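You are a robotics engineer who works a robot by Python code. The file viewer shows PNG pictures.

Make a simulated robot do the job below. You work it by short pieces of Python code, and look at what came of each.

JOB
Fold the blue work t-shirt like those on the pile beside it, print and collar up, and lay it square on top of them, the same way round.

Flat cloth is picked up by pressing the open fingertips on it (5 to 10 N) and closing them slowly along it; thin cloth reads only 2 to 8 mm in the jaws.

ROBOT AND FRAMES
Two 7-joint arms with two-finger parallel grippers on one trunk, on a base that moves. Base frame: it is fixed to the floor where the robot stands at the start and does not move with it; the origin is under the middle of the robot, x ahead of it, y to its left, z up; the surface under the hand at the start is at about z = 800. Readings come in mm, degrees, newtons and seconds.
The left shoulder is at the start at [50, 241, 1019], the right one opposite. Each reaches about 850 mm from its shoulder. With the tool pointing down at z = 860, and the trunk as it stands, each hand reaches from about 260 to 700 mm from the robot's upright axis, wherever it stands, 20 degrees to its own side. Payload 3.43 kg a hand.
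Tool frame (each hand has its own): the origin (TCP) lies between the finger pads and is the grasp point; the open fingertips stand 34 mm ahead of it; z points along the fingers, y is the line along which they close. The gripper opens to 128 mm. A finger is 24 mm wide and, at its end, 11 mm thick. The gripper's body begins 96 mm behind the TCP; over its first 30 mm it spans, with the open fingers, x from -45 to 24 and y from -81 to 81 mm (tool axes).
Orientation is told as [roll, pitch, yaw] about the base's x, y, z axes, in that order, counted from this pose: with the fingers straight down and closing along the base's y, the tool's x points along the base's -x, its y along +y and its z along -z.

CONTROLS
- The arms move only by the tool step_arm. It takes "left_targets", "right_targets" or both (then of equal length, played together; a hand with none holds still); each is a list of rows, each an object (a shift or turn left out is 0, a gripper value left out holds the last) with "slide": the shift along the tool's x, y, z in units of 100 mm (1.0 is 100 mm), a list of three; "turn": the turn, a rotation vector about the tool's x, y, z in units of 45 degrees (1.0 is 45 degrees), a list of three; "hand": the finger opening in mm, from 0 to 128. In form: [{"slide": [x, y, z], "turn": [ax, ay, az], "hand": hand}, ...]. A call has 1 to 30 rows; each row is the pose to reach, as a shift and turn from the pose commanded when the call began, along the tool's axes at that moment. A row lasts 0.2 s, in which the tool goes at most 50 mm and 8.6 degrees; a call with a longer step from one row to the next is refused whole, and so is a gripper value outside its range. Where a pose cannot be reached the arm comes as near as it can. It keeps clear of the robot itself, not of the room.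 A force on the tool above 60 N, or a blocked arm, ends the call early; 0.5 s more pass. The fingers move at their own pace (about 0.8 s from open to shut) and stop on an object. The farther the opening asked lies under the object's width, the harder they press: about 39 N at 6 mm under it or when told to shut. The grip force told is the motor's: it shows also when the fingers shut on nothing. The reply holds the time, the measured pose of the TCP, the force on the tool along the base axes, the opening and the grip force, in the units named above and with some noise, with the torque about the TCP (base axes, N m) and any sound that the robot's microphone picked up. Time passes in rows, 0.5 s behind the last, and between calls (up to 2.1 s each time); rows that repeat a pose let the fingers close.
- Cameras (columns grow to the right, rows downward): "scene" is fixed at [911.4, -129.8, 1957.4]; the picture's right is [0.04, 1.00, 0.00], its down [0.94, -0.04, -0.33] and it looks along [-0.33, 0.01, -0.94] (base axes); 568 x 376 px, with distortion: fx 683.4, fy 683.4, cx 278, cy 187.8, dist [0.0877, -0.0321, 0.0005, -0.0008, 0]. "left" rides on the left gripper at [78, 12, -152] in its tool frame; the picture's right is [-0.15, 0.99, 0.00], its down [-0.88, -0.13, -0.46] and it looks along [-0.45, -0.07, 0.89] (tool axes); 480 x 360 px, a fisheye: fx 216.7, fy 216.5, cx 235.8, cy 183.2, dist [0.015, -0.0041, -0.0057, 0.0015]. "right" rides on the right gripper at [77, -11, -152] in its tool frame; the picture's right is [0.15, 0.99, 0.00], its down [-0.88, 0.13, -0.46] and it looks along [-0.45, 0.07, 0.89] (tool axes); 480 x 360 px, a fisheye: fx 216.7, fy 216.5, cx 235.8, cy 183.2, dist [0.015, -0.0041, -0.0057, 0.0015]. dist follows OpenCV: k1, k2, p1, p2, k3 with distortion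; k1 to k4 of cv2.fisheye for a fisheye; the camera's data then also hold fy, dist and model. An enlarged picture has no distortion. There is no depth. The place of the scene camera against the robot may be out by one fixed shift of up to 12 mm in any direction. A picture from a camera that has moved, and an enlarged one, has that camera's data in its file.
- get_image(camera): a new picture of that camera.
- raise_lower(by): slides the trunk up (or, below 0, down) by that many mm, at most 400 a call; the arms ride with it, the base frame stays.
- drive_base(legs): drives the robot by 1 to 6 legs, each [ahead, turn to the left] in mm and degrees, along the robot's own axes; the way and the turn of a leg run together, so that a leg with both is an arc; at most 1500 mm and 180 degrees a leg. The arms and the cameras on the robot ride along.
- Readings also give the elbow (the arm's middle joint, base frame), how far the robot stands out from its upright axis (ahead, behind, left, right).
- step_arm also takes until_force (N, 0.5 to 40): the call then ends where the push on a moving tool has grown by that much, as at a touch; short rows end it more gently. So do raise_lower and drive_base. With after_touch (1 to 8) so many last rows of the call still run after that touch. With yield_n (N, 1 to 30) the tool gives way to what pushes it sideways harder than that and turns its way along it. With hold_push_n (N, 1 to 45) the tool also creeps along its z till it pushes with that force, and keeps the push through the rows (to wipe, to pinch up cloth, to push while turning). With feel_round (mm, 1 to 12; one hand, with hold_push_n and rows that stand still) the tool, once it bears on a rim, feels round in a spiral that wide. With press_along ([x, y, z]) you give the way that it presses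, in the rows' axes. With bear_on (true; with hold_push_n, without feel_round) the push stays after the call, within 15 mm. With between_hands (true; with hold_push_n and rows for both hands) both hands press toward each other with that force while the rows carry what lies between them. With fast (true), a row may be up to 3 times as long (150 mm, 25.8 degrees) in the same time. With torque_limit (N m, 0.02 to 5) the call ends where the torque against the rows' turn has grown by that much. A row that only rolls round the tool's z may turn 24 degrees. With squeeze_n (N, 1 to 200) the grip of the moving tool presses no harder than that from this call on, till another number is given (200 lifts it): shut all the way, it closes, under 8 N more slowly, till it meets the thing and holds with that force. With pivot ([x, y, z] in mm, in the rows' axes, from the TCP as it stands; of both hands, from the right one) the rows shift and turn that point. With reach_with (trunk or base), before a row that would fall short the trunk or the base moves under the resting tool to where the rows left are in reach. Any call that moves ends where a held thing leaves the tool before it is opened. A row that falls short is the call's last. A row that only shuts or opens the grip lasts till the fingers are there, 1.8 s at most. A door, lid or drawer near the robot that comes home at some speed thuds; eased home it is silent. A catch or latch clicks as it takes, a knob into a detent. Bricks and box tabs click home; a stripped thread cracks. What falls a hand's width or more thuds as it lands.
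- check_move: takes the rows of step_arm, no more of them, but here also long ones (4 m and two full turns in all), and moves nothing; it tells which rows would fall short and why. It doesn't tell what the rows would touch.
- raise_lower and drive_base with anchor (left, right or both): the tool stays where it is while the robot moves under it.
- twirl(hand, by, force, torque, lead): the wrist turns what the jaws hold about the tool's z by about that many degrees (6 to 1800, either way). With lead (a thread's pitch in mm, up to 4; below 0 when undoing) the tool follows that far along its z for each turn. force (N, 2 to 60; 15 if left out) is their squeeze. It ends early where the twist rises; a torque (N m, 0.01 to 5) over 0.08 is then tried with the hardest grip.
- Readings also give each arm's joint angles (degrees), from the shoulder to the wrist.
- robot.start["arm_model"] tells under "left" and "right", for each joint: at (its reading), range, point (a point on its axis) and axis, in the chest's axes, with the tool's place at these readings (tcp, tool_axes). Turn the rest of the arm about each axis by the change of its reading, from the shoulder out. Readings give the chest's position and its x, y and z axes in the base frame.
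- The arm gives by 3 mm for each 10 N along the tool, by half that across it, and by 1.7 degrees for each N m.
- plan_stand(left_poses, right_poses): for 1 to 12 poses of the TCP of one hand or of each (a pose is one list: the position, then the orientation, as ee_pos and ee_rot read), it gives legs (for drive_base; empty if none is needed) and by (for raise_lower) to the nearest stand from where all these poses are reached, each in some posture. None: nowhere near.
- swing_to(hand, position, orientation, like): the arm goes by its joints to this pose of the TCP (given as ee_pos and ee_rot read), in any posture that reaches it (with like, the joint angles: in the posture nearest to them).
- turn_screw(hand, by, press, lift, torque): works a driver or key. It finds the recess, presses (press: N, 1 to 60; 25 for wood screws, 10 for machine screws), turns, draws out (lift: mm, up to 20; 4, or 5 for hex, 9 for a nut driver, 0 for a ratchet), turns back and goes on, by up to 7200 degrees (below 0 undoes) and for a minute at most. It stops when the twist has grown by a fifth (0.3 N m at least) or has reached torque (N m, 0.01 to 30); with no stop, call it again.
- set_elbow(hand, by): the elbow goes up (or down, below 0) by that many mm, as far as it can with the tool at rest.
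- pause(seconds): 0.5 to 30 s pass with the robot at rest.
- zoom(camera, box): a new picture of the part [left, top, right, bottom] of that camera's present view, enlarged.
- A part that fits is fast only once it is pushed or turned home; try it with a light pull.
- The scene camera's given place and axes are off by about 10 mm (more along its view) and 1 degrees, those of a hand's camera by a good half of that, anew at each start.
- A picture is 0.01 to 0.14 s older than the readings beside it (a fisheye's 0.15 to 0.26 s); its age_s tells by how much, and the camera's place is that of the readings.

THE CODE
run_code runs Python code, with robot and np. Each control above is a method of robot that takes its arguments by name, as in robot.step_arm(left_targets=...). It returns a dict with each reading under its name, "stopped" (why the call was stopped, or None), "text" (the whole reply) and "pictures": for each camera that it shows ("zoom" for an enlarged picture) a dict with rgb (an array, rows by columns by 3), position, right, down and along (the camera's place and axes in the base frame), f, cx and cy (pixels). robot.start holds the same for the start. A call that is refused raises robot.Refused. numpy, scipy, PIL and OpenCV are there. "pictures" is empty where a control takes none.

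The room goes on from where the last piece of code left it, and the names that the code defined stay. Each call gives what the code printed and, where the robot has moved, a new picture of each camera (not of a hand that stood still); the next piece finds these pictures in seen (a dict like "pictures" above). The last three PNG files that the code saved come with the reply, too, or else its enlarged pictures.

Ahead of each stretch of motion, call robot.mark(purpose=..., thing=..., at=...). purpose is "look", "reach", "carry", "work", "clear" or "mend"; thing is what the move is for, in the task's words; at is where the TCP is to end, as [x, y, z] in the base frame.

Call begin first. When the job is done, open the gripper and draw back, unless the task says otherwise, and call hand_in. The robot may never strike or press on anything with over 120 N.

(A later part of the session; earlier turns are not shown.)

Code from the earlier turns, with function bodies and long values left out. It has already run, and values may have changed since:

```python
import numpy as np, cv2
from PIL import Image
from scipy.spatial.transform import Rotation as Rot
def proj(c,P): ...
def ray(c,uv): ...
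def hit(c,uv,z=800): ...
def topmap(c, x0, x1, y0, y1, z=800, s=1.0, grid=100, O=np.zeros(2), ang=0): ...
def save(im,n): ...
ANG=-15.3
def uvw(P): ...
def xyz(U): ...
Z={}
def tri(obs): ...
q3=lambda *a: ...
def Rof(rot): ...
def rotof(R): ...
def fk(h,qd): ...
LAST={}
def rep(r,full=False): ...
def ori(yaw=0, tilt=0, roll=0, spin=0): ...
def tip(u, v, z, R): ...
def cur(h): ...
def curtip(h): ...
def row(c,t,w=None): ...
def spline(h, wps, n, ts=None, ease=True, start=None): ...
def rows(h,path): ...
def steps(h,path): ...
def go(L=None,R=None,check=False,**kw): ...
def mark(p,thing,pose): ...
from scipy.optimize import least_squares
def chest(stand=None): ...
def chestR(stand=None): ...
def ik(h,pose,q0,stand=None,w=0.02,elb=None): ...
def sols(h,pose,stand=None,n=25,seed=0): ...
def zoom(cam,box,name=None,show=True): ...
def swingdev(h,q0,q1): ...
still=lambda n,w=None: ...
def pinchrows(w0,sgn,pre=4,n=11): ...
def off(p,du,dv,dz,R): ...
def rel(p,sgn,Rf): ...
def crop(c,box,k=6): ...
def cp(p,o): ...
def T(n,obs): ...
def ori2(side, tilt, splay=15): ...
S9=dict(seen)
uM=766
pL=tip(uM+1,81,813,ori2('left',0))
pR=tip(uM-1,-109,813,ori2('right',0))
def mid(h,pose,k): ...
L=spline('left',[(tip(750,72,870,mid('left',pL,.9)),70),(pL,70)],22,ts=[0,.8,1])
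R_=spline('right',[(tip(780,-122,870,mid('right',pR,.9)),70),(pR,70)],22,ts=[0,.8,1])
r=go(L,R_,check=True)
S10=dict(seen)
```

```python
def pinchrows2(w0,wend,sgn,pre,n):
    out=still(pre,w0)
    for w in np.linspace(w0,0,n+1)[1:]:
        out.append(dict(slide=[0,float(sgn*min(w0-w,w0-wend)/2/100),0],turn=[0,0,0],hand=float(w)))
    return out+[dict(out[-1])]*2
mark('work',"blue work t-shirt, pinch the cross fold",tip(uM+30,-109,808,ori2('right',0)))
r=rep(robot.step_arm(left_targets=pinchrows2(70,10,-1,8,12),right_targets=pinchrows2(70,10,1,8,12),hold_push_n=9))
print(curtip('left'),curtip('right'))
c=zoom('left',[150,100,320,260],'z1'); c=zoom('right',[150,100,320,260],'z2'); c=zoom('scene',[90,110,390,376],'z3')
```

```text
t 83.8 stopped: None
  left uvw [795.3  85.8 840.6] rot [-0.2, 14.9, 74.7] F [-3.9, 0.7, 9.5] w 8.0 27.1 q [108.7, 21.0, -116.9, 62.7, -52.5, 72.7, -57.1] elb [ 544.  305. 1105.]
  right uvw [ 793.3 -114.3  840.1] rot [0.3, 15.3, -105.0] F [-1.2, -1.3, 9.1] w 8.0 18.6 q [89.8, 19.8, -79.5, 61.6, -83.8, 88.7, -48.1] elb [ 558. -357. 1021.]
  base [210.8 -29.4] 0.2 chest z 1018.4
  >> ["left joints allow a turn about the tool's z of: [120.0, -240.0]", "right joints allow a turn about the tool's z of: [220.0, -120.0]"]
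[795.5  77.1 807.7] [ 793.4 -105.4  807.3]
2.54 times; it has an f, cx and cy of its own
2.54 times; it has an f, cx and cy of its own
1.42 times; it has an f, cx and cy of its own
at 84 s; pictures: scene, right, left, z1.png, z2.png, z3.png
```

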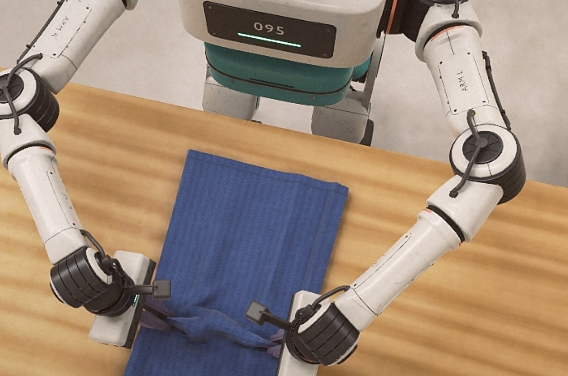

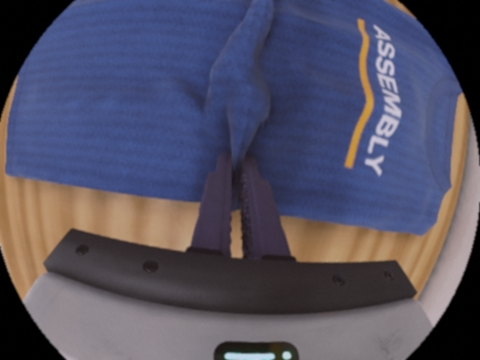

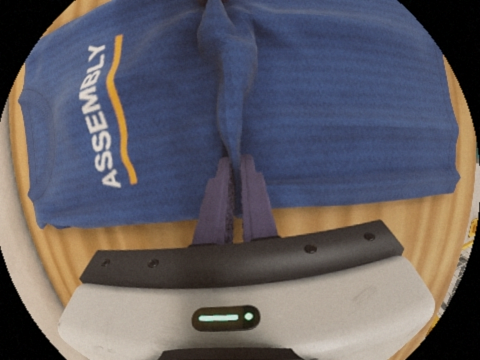

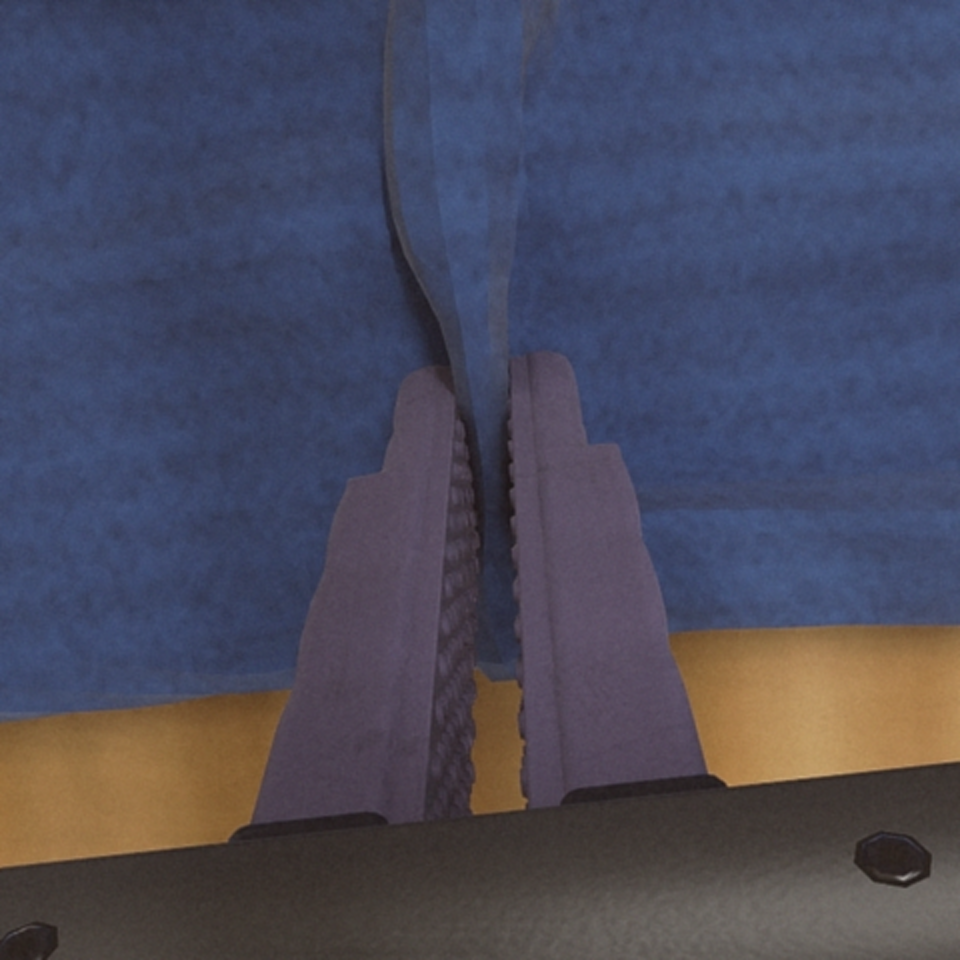

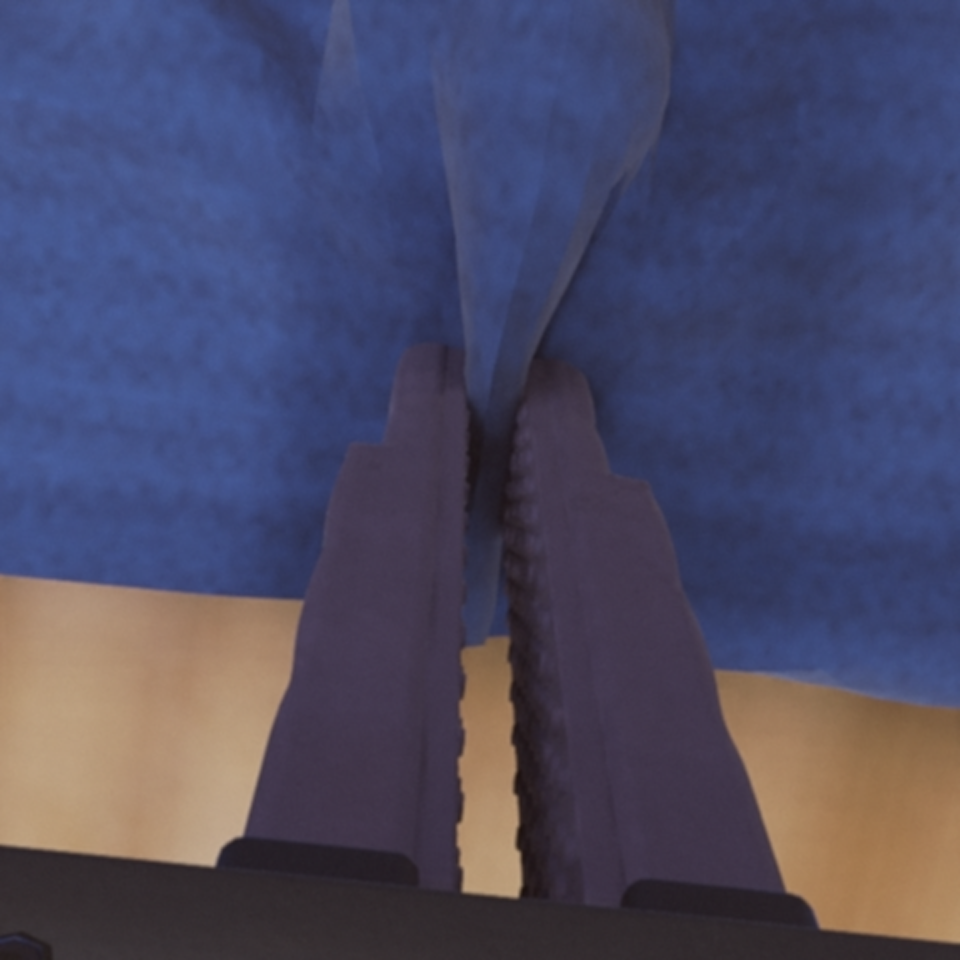

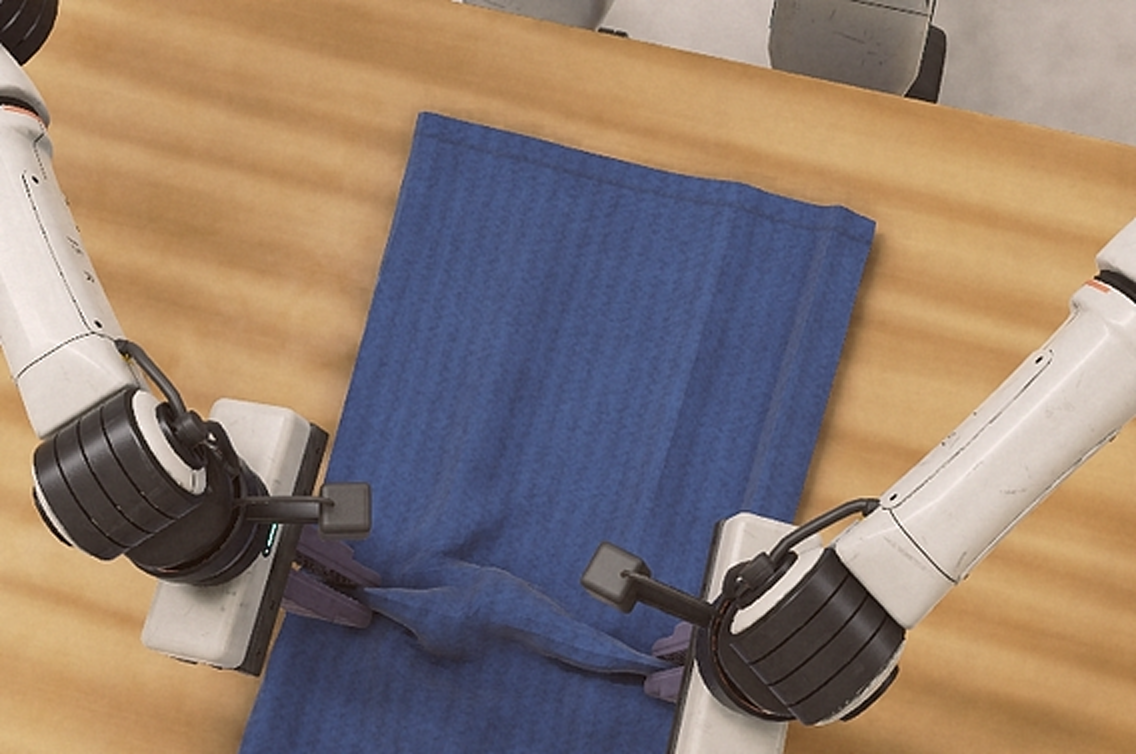

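```python
wp=[(806,833,6,.4),(880,896,25,1),(1015,1030,58,1),(1022,1095,67,1),(975,1152,69,1),(850,1168,64,1)]
L=spline('left',[(tip(u+1,77+4.5*k,z,ori2('left',t)),0) for u,z,t,k in wp],30)
R_=spline('right',[(tip(u-1,-105.4-4.5*k,z,ori2('right',t)),0) for u,z,t,k in wp],30)
L=[(p,0) for p,w in L]; R_=[(p,0) for p,w in R_]
r=go(L,R_,check=True)
if r['text'].startswith('every'):
    mark('work',"blue work t-shirt, fold in half by lifting its middle",R_[-1][0]); go(L,R_)
print(curtip('left'),curtip('right'))
```

```text
L step (np.float64(25.7), np.float64(4.3))
R step (np.float64(25.7), np.float64(4.3))
every row is in reach
L step (np.float64(25.7), np.float64(4.3))
R step (np.float64(25.7), np.float64(4.3))
t 90.3 stopped: None
  left uvw [ 824.2   92.  1176.8] rot [-65.0, 6.6, 61.0] F [0.5, 0.1, 0.6] w 7.2 24.9 q [146.8, 34.2, -119.9, 94.3, -90.9, 43.4, -31.1] elb [ 415.  372. 1237.]
  right uvw [ 823.2 -118.  1176.7] rot [64.5, 6.4, -92.3] F [-0.6, -2.5, -1.5] w 7.6 15.9 q [114.7, 32.0, -74.7, 92.5, -114.6, 72.3, -34.0] elb [ 506. -419. 1139.]
  base [210.9 -29.5] 0.2 chest z 1020.0
  >> ["left joints allow a turn about the tool's z of: [140.0, -200.0]", "right joints allow a turn about the tool's z of: [240.0, -140.0]"]
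[ 853.8   83.1 1162.5] [ 852.7 -109.5 1162.2]
at 90 s; pictures: scene, right, left
```

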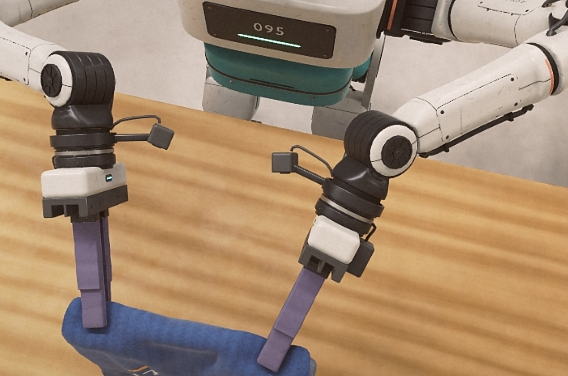

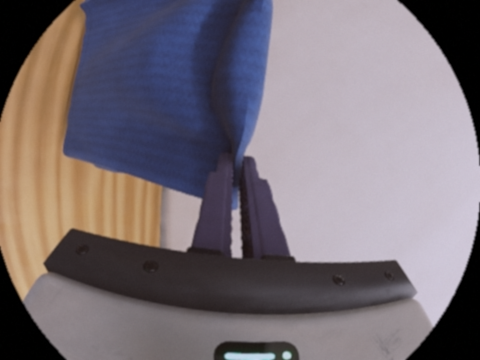

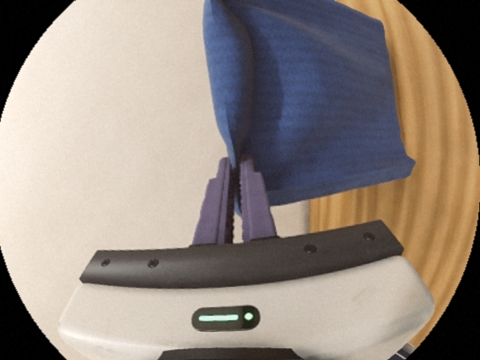

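```python
S11={k:robot.get_image(camera=k)['pictures'][k] for k in ('left','right','scene')}
def vmap(c,u,v0,v1,z0,z1,s=1.6,grid=50):
    zs=np.arange(z1,z0,-1/s); vs=np.arange(v1,v0,-1/s); Zz,V=np.meshgrid(zs,vs,indexing='ij')
    uv=proj(c,xyz(np.stack([np.full_like(V,u),V,Zz],-1))).astype(np.float32)
    im=cv2.remap(np.ascontiguousarray(c['rgb']),uv[...,0],uv[...,1],cv2.INTER_CUBIC)
    for z in np.arange(np.ceil(z0/grid)*grid,z1,grid):
        r=int((z1-z)*s); im[r]=im[r]*.7+76; cv2.putText(im,str(int(z)),(2,r-2),0,.45,(255,0,0),1)
    for v in np.arange(np.ceil(v0/grid)*grid,v1,grid):
        r=int((v1-v)*s); im[:,r]=im[:,r]*.7+76; cv2.putText(im,str(int(v)),(r+2,12),0,.45,(255,0,0),1)
    return im
cl=zoom('left',[200,0,430,230],'hl',False); cr=zoom('right',[50,0,280,230],'hr',False)
save(np.hstack([cv2.resize(np.rot90(cl['rgb'],-1).copy(),None,fx=1.8,fy=1.8),cv2.resize(np.rot90(cr['rgb'],1).copy(),None,fx=1.8,fy=1.8)]),'t2.png')
save(np.hstack([vmap(S11['left'],860,-250,230,750,1230),vmap(S11['right'],860,-250,230,750,1230)]),'t1.png')
c=zoom('scene',[40,220,340,376],'z3')
```

```text
0.90 times; it has an f, cx and cy of its own
0.91 times; it has an f, cx and cy of its own
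Traceback (most recent call last):
  File "code46", line 14, in <module>
    save(np.hstack([vmap(S11['left'],860,-250,230,750,1230),vmap(S11['right'],860,-250,230,750,1230)]),'t1.png')
                    ~~~~^^^^^^^^^^^^^^^^^^^^^^^^^^^^^^^^^^^
  File "code46", line 8, in vmap
    r=int((z1-z)*s); im[r]=im[r]*.7+76; cv2.putText(im,str(int(z)),(2,r-2),0,.45,(255,0,0),1)
                           ~~^^^
IndexError: index 768 is out of bounds for axis 0 with size 768
at 92 s; pictures: t2.png
```

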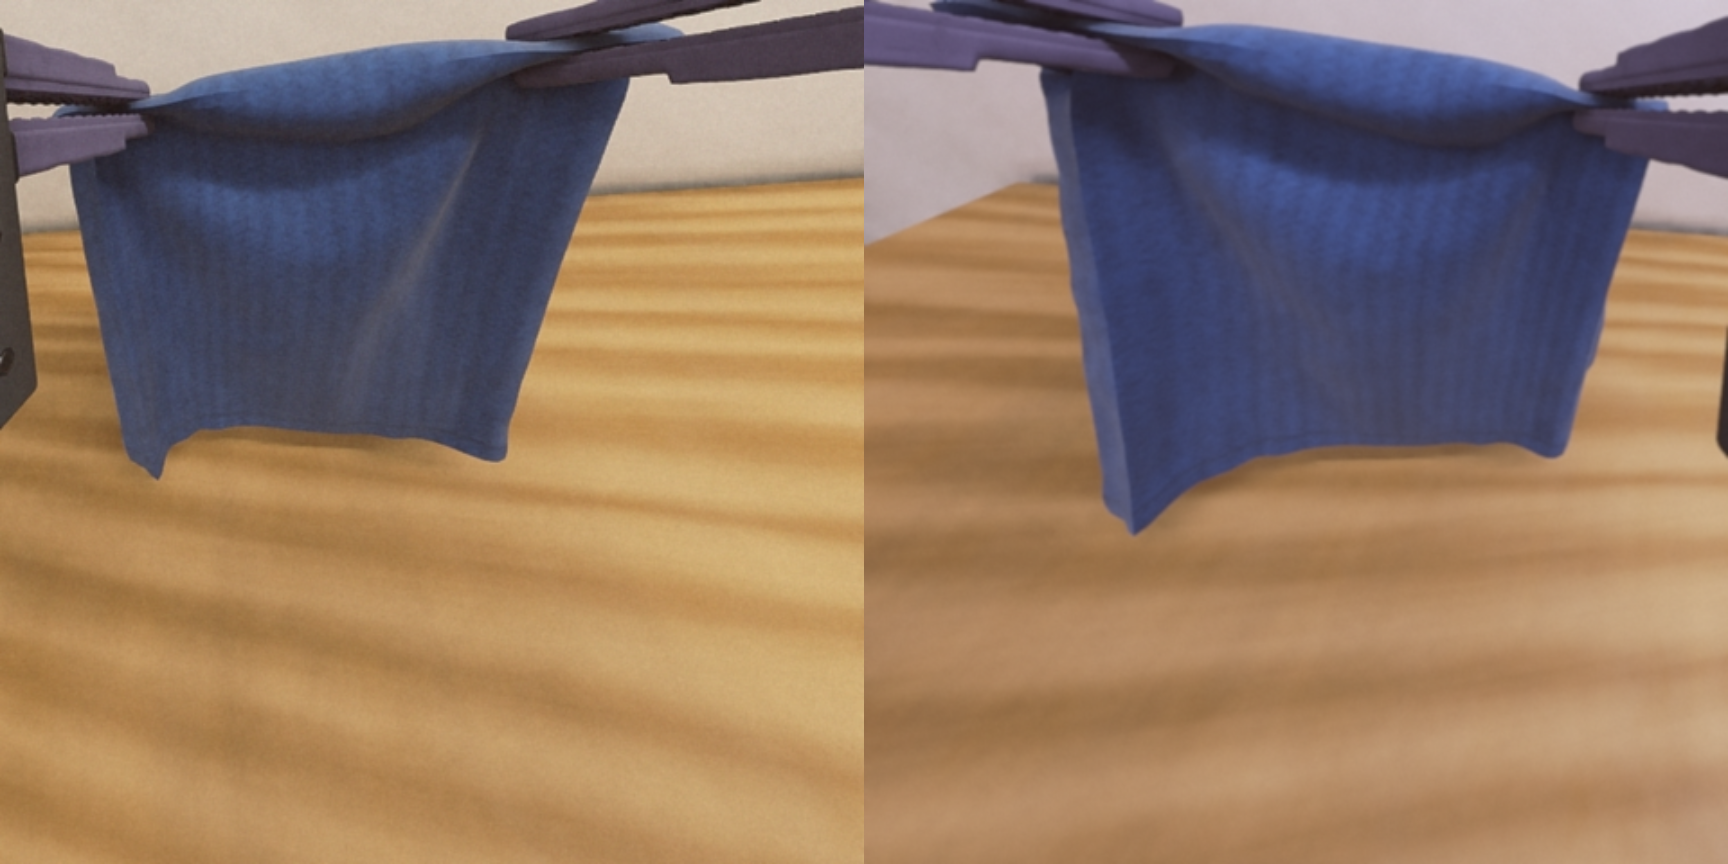

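```python
fl=lambda X,Y:(Y/1.8,479-X/1.8); fr=lambda X,Y:(479-Y/1.8,(X-864)/1.8)
T('hem left tip',[(cl,fl(158,478)),(cr,fr(1135,533))])
T('hem left edge',[(cl,fl(128,460)),(cr,fr(1104,497))])
T('hem right',[(cl,fl(503,459)),(cr,fr(1560,456))])
T('top right',[(cl,fl(680,32)),(cr,fr(1666,104))])
T('top left',[(cl,fl(57,108)),(cr,fr(934,6))])
save(np.hstack([vmap(S11['left'],860,-249,230,751,1230),vmap(S11['right'],860,-249,230,751,1230)]),'t1.png')
c=zoom('scene',[40,220,340,376],'z3')
```

```text
hem left tip [795. 109. 889.] [5.3, 5.3]
hem left edge [804. 131. 899.] [1.7, 1.7]
hem right [ 829. -134.  857.] [6.2, 6.2]
top right [ 844. -146. 1168.] [2.7, 2.7]
top left [ 815.  112. 1181.] [2.2, 2.2]
1.91 times; it has an f, cx and cy of its own
at 92 s; pictures: t1.png, z3.png
```

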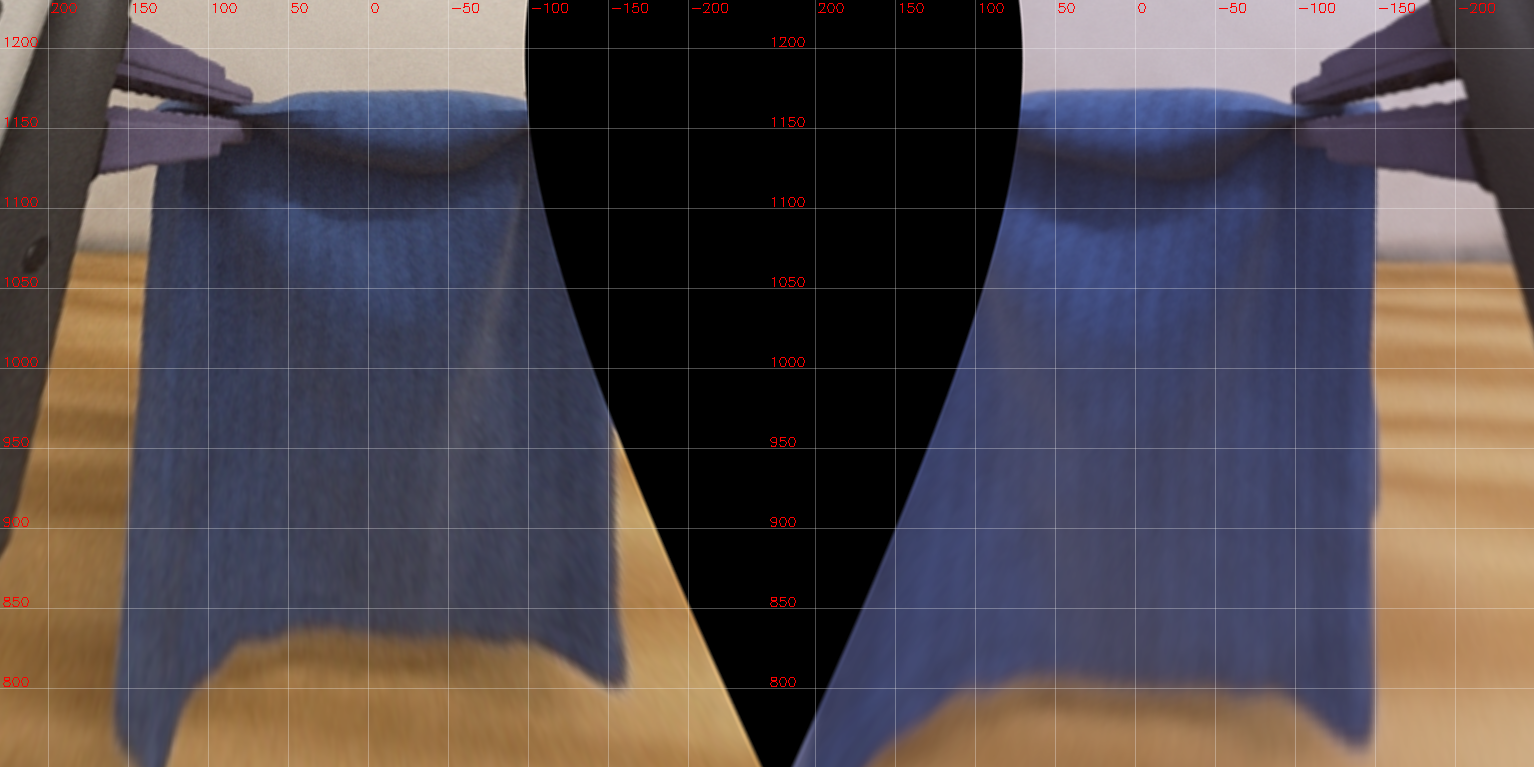

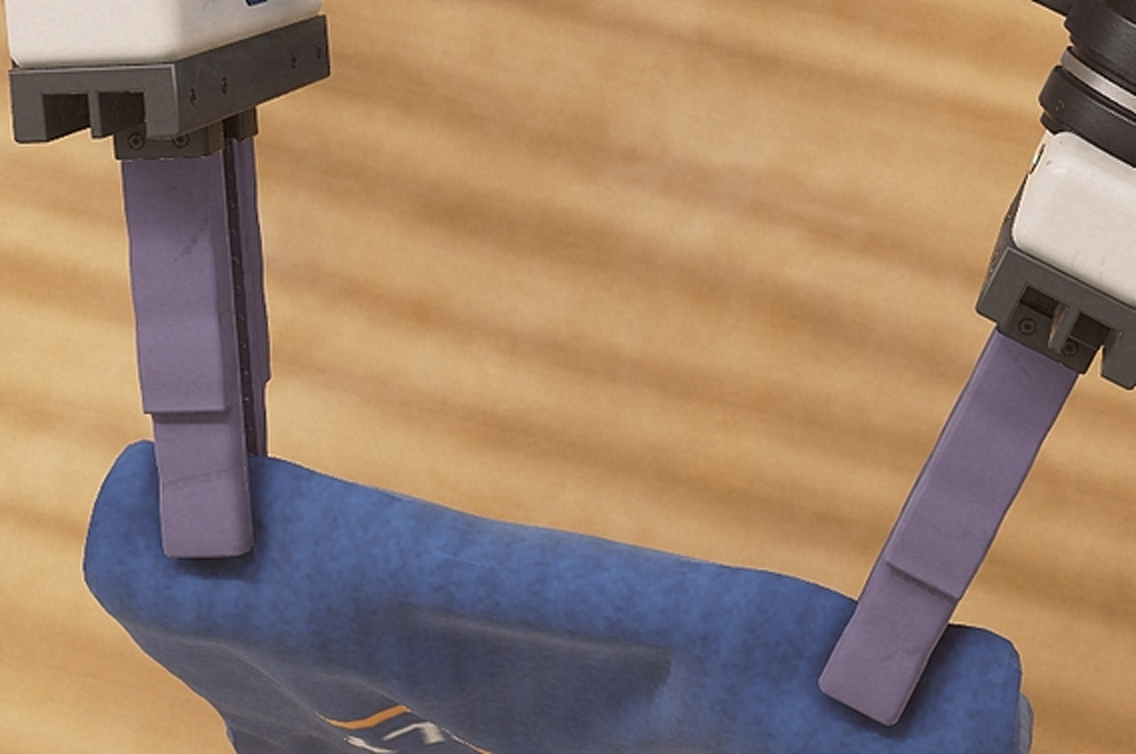

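```python
mark('carry',"folded blue work t-shirt, to the pile",tip(868,-1035,1282,ori2('right',64)))
r=rep(robot.raise_lower(by=120))
save(robot.get_image(camera='scene')['pictures']['scene']['rgb'],'sc.png')
r=rep(robot.drive_base(legs=[[-236,-90],[895,0]]))
print(r['stands out'])
```

```text
t 93.8 stopped: None
  left uvw [ 824.8   91.8 1295.6] rot [-64.6, 6.7, 61.1] F [0.0, -0.7, 0.3] w 7.2 25.3 q [146.7, 34.0, -119.7, 93.8, -90.2, 43.8, -31.6] elb [ 416.  371. 1356.]
  right uvw [ 823.4 -117.6 1295.2] rot [64.4, 6.4, -92.2] F [-1.9, -1.7, -0.4] w 7.6 16.1 q [115.3, 32.1, -75.5, 92.4, -114.2, 71.9, -33.9] elb [ 505. -420. 1260.]
  base [210.9 -29.5] 0.2 chest z 1138.7
t 102.6 stopped: None
  left uvw [  172.4 -1407.3  1296.2] rot [-64.7, 6.5, -29.5] F [-0.6, 0.2, 1.8] w 7.2 24.3 q [146.6, 34.1, -119.5, 93.8, -90.3, 43.7, -32.0] elb [  454. -1000.  1356.]
  right uvw [  -36.9 -1404.3  1296.1] rot [64.5, 6.3, 177.5] F [-2.5, 2.2, -0.4] w 7.2 15.9 q [115.3, 32.0, -75.4, 92.3, -114.2, 72.0, -34.1] elb [ -337. -1083.  1260.]
  base [  56.3 -790.2] -90.5 chest z 1138.8
  >> ['cut short: leg 1']
[650.0, 280.0, 470.0, 460.0]
at 103 s; pictures: scene, right, left, sc.png
```

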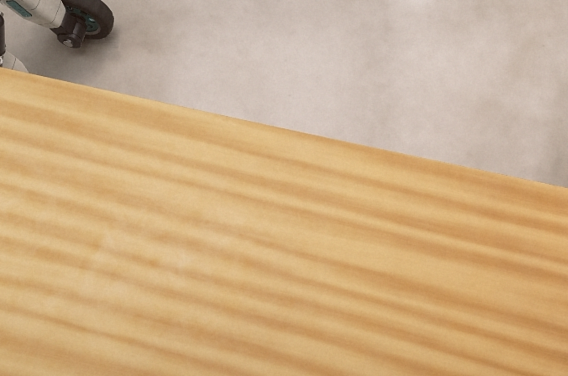

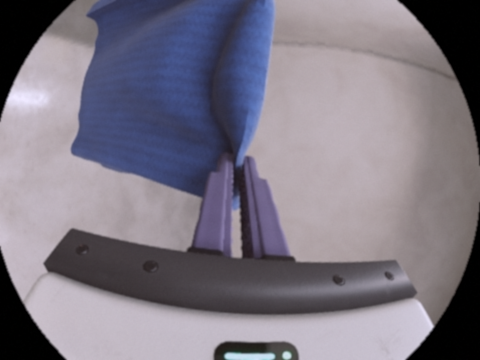

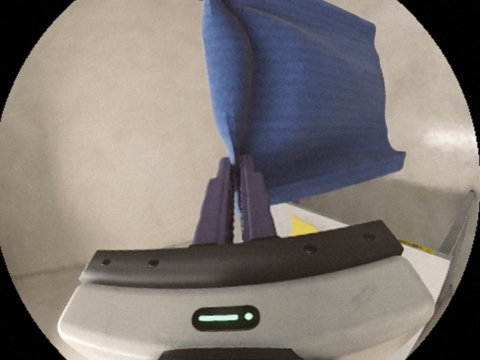

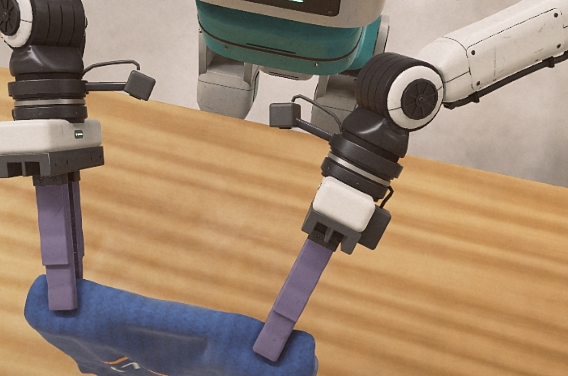

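```python
print(r['text']); print({k:v for k,v in r.items() if 'cut' in k})
S12=dict(seen)
print(uvw(hit(S12['left'],[[447,258],[272,206]],800)))
c=zoom('left',[0,0,480,360],'z1')
```

```text
time: 102.6
left_ee_pos: [-205.1, -1402.9, 1296.2]
left_ee_rot: [-64.7, 6.5, -29.5]
left_wrist_force: [-0.6, 0.2, 1.8]
left_ft_torque: [-0.01, 0.25, 0.23]
left_grip_width: 7.2
left_finger_force: 24.3
left_joint angles: [146.6, 34.1, -119.5, 93.8, -90.3, 43.7, -32.0]
left_elbow: [174.0, -1084.0, 1356.0]
right_ee_pos: [-406.1, -1344.8, 1296.1]
right_ee_rot: [64.5, 6.3, 177.5]
right_wrist_force: [-2.5, 2.2, -0.4]
right_ft_torque: [-0.14, -0.38, 0.55]
right_grip_width: 7.2
right_finger_force: 15.9
right_joint angles: [115.3, 32.0, -75.4, 92.3, -114.2, 72.0, -34.1]
right_elbow: [-611.0, -956.0, 1260.1]
trunk travel left (down, up): [-310.0, 91.0]
robot x, y, heading: [-154.2, -777.0, -105.8]
stands out: [650.0, 280.0, 470.0, 460.0]
chest position: [-156.1, -778.7, 1138.8]
chest axes: [[-0.2708, -0.9626, -0.0006], [0.9626, -0.2708, -0.0001], [-0.0001, -0.0006, 1.0]]
cut short: leg 1
{'cut short': 'leg 1'}
[[  461.2 -1325.8   800. ]
 [  501.4 -2182.2   800. ]]
0.52 times; it has an f, cx and cy of its own
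at 105 s; pictures: z1.png
```

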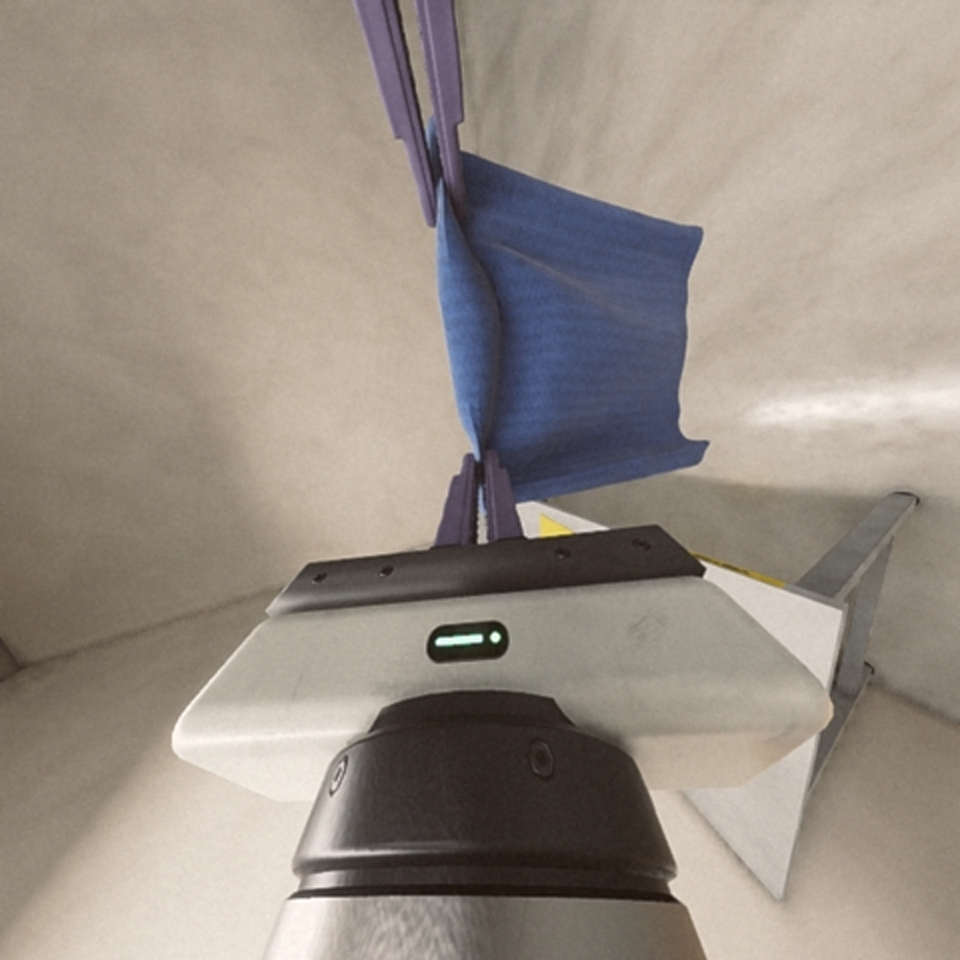

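```python
r=rep(robot.drive_base(legs=[[264,90.5]]))
print(curtip('left'),curtip('right'))
```

```text
t 112.4 stopped: stopped in leg 1: the robot was blocked (the scanner: something stands in the base's way); the commanded pose is now the measured one
  left uvw [  784.2 -1026.7  1296.3] rot [-64.7, 6.4, 42.4] F [-0.7, 0.9, 0.5] w 7.2 25.1 q [146.5, 33.9, -119.5, 93.8, -90.6, 44.0, -31.7] elb [ 486. -632. 1356.]
  right uvw [  715.8 -1224.   1296.4] rot [64.6, 6.4, -110.9] F [-2.5, -2.0, -1.1] w 7.2 15.6 q [115.3, 32.0, -75.4, 92.3, -114.3, 72.0, -33.9] elb [  318. -1408.  1260.]
  base [ 161.8 -946.3] -18.6 chest z 1138.8
  >> ['stops so far: 1', "stopped in leg 1: the robot was blocked (the scanner: something stands in the base's way); the commanded pose is now the measured one"]
[  809.3 -1044.5  1281.9] [  746.6 -1225.4  1281.9]
at 112 s; pictures: scene, right, left
```

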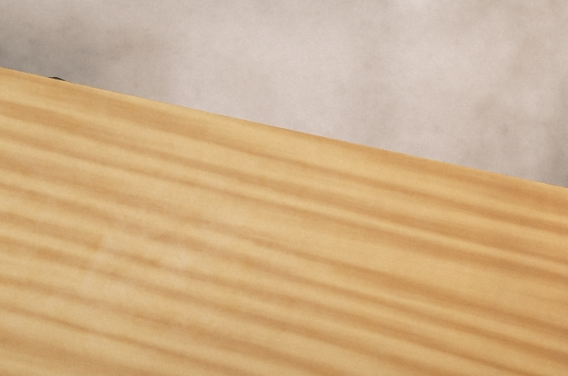

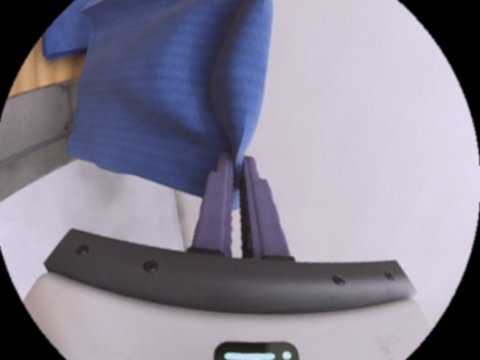

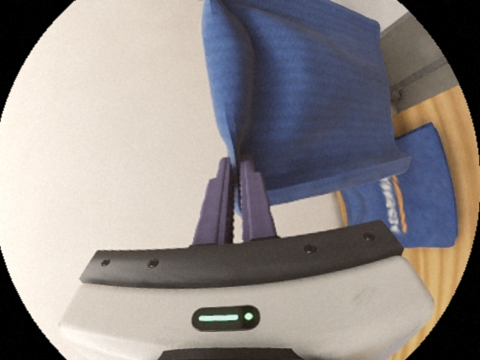

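```python
S13={k:robot.get_image(camera=k)['pictures'][k] for k in ('left','right','scene')}
cl=zoom('left',[330,90,470,270],'pl',False)
save(topmap(cl,650,1200,-1200,-700,s=2,ang=ANG,grid=50,z=850),'t1.png')
def P6(p): return [float(a) for a in p[0]]+[float(a) for a in rotof(p[1])]
for uf in (1075,1110):
    ks=[(uf,1160,78),(930,1000,55),(790,865,30)]
    r=robot.plan_stand(left_poses=[P6(tip(u,-846,z,ori2('left',t))) for u,z,t in ks],right_poses=[P6(tip(u,-1038,z,ori2('right',t))) for u,z,t in ks]); print(r['text'])
im=np.array(Image.open('sc.png')); save(cv2.resize(im[0:160,150:450],None,fx=5,fy=5,interpolation=cv2.INTER_CUBIC),'t2.png')
```

```text
0.52 times; it has an f, cx and cy of its own
legs: None
by: None
legs: None
by: None
at 116 s; pictures: scene, t1.png, t2.png
```

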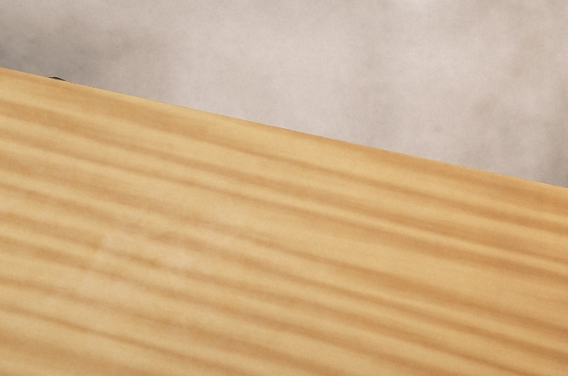

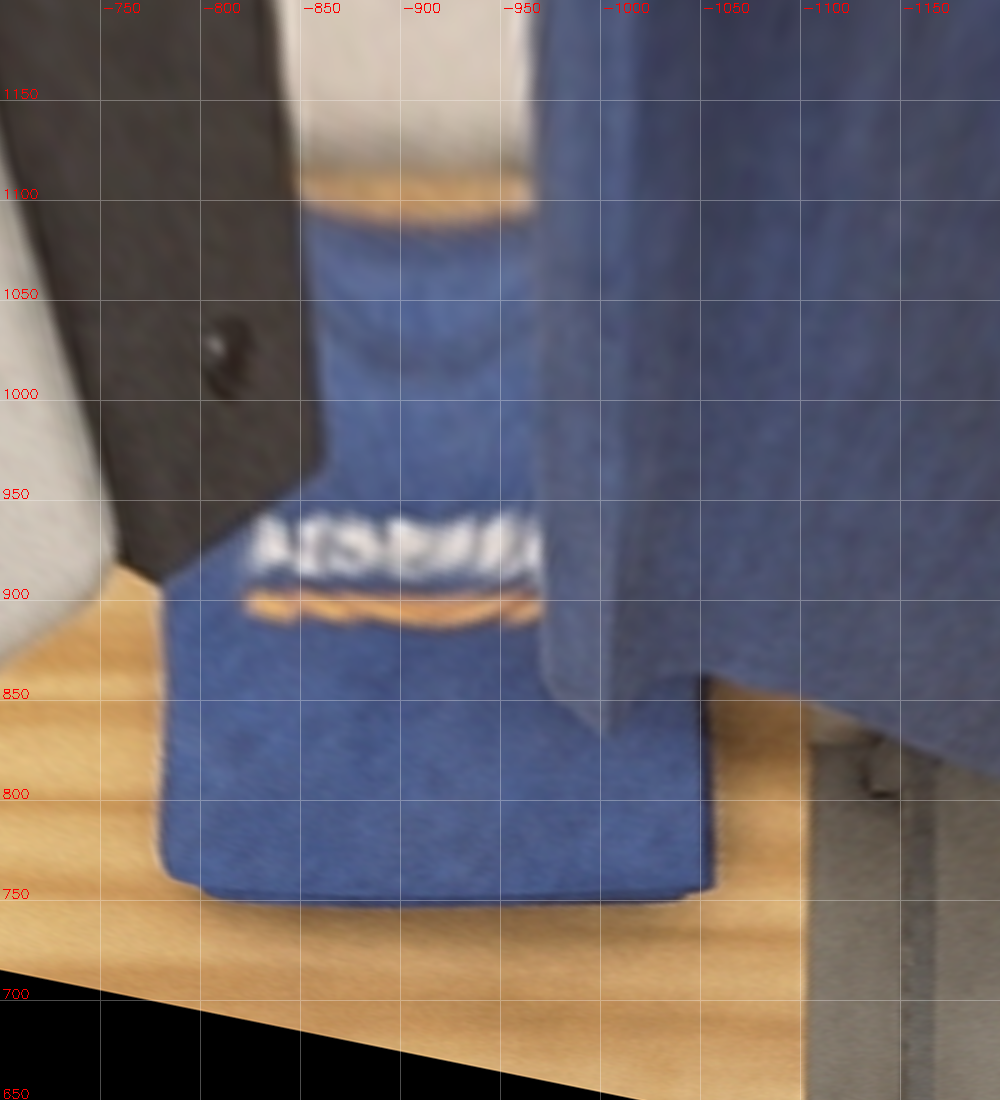

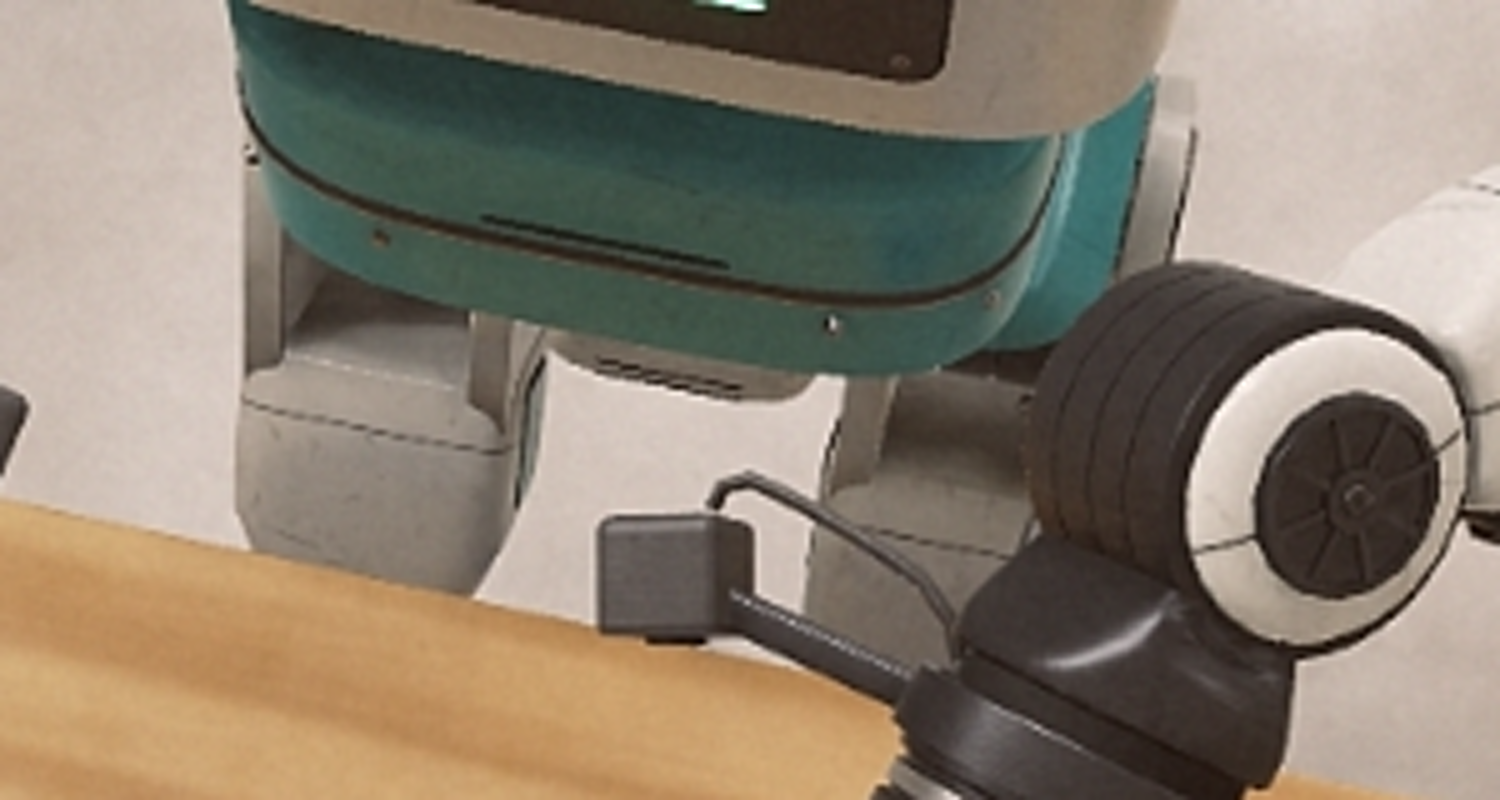

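```python
def endstand(legs):
    b=LAST['robot x, y, heading']; p=uvw(np.array([b[0],b[1],0]))[0,:2]; h=np.radians(b[2]-ANG)
    for a,t in legs:
        t=np.radians(t); c=a*(np.sinc(t/2/np.pi)); p=p+c*np.array([np.cos(h+t/2),np.sin(h+t/2)]); h+=t
    return p.round(),round(np.degrees(h),1)
for uf,z,t in [(950,1160,78),(1000,1160,78),(1030,1160,78),(1050,1160,85),(1070,1160,88),(1090,1160,88)]:
    r=robot.plan_stand(left_poses=[P6(tip(uf,-822,z,ori2('left',t)))],right_poses=[P6(tip(uf,-1014,z,ori2('right',t)))]); print(uf,r['legs'],r['by'],endstand(r['legs']) if r['legs'] else None)
# pile height: left end of the orange bar and lowest point of the collar seam
def tm(u,v,z=850): return proj(cl,xyz([u,v,z]))
def tm1(u,v,z=850): return proj(Z['pile1'],xyz([u,v,z]))
T('bar left',[(cl,tm(899,-823)),(Z['pile1'],tm1(905,-846))])
T('collar seam',[(cl,tm(1012,-915)),(Z['pile1'],tm1(1018,-935))])
```

```text
950 [[0.0, -90.0], [-150.0, 0.0], [0.0, 105.0]] 0.0 (array([ 210., -804.]), np.float64(-3.6))
1000 [[0.0, -90.0], [-150.0, 0.0], [0.0, 105.0]] 0.0 (array([ 210., -804.]), np.float64(-3.6))
1030 [[0.0, -90.0], [-150.0, 0.0], [0.0, 105.0]] 0.0 (array([ 210., -804.]), np.float64(-3.6))
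1050 [[0.0, -90.0], [-150.0, 0.0], [0.0, 105.0]] 0.0 (array([ 210., -804.]), np.float64(-3.6))
1070 [[0.0, -90.0], [-225.0, 0.0], [0.0, 105.0]] 0.0 (array([ 234., -733.]), np.float64(-3.6))
1090 None None None
bar left [ 897. -825.  857.] [2.0, 2.0]
collar seam [1010. -916.  856.] [1.5, 1.5]
at 118 s; pictures: scene
```

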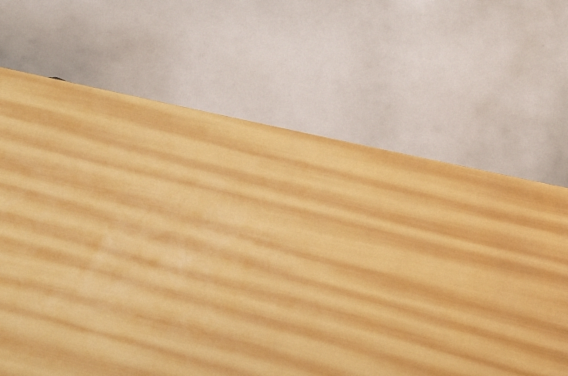

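```python
def endst(legs):
    b=LAST['robot x, y, heading']; p=uvw(np.array([b[0],b[1],0]))[0,:2]; h=np.radians(b[2]-ANG)
    for a,t in legs:
        t=np.radians(t); c=a*(np.sinc(t/2/np.pi)); p=p+c*np.array([np.cos(h+t/2),np.sin(h+t/2)]); h+=t
    return np.r_[p,np.degrees(h)]
mk=lambda x:[[x[0],0],[70,x[1]],[x[2],-4-(-18.6+x[1])]]
s=least_squares(lambda x:(endst(mk(x))-[230,-785,-4])[:2].tolist()+[0.01*(x[1]-62)],[-230,60,220]); legs=[[round(float(a),1) for a in l] for l in mk(s.x)]
print(legs,endst(legs))
for h,v in (('left',-823),('right',-1015)):
    qq=np.array(LAST[h+'_joint angles'])
    for u,z,t in [(1105,1190,78),(1105,1150,78),(930,1000,55),(780,870,32)]:
        qq,e,pts=ik(h,tip(u,v,z,ori2(h,t)),qq,(230,-785,-4,1139)); print('  ',h,(u,z,t),qq.round(),round(e),pts[3].round())
mark('mend',"folded blue work t-shirt, a stand at the pile clear of the table's foot",tip(865,-910,1282,ori2('right',64)))
r=rep(robot.drive_base(legs=legs))
print(curtip('left'),curtip('right'))
```

```text
[[-221.7, 0.0], [70.0, 62.0], [233.0, -47.4]] [ 230. -785.   -4.]
   left (1105, 1190, 78) [ 110.   -4. -126.   30. -103.   20.  -31.] 0 [ 588. -607. 1231.]
   left (1105, 1150, 78) [ 107.   -3. -127.   35. -119.   19.  -14.] 0 [ 592. -599. 1220.]
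   left (930, 1000, 55) [ 117.   13. -126.   88. -126.   40.   10.] 0 [ 578. -513. 1267.]
   left (780, 870, 32) [ 113.   15. -126.  105. -115.   44.   15.] 0 [ 584. -503. 1248.]
   right (1105, 1190, 78) [ 94.  15. -64.  31. -99.  29. -99.] 0 [  561. -1113.  1167.]
   right (1105, 1150, 78) [  89.   17.  -65.   36. -102.   25.  -96.] 0 [  558. -1125.  1143.]
   right (930, 1000, 55) [  77.   46.  -69.   91. -122.   49.  -53.] 0 [  474. -1253.  1093.]
   right (780, 870, 32) [  70.   57.  -74.  109. -113.   60.  -44.] 0 [  422. -1290.  1081.]
t 125.3 stopped: None
  left uvw [ 853.9 -694.7 1296.5] rot [-64.7, 6.3, 57.7] F [-1.4, -0.9, 1.6] w 6.8 25.1 q [146.3, 34.1, -119.2, 93.7, -90.4, 44.1, -32.3] elb [ 461. -393. 1355.]
  right uvw [ 840.6 -903.3 1296.3] rot [64.5, 6.3, -95.3] F [-1.8, -1.8, -1.0] w 7.2 16.2 q [115.2, 32.0, -75.3, 92.3, -114.3, 72.0, -34.0] elb [  506. -1187.  1260.]
  base [ 232.1 -780.1] -3.1 chest z 1138.7
  >> ['stops so far: 1']
[ 882.8 -705.2 1282.1] [ 870.5 -896.4 1281.8]
at 125 s; pictures: scene, right, left
```

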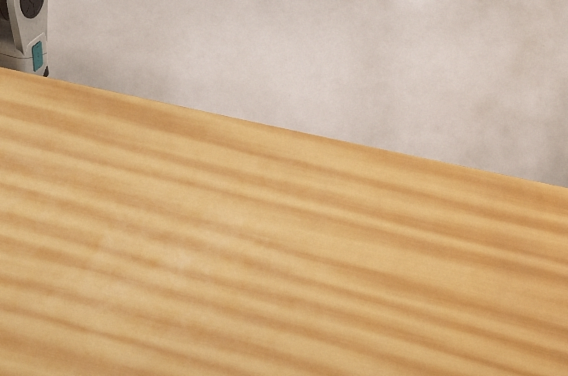

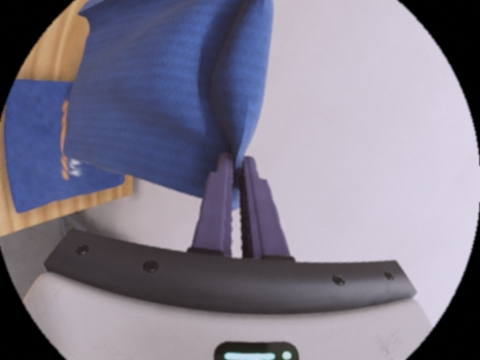

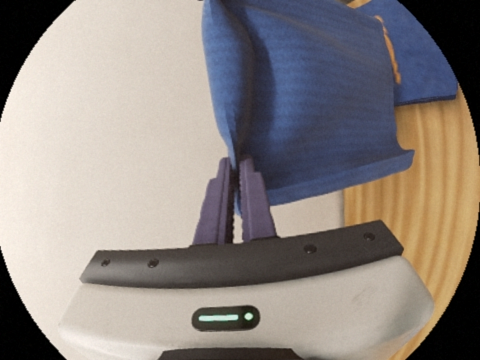

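```python
S14={k:robot.get_image(camera=k)['pictures'][k] for k in ('left','right')}
save(np.hstack([topmap(S14[k],680,1200,-1150,-700,s=1.8,ang=ANG,grid=50,z=857) for k in ('left','right')]),'t1.png')
zt=1282
save(np.hstack([topmap(S14[k],700,1000,-1000,-600,s=2,ang=ANG,grid=50,z=zt-292) for k in ('left','right')]),'t2.png')
```

```text
at 127 s; pictures: t1.png, t2.png
```

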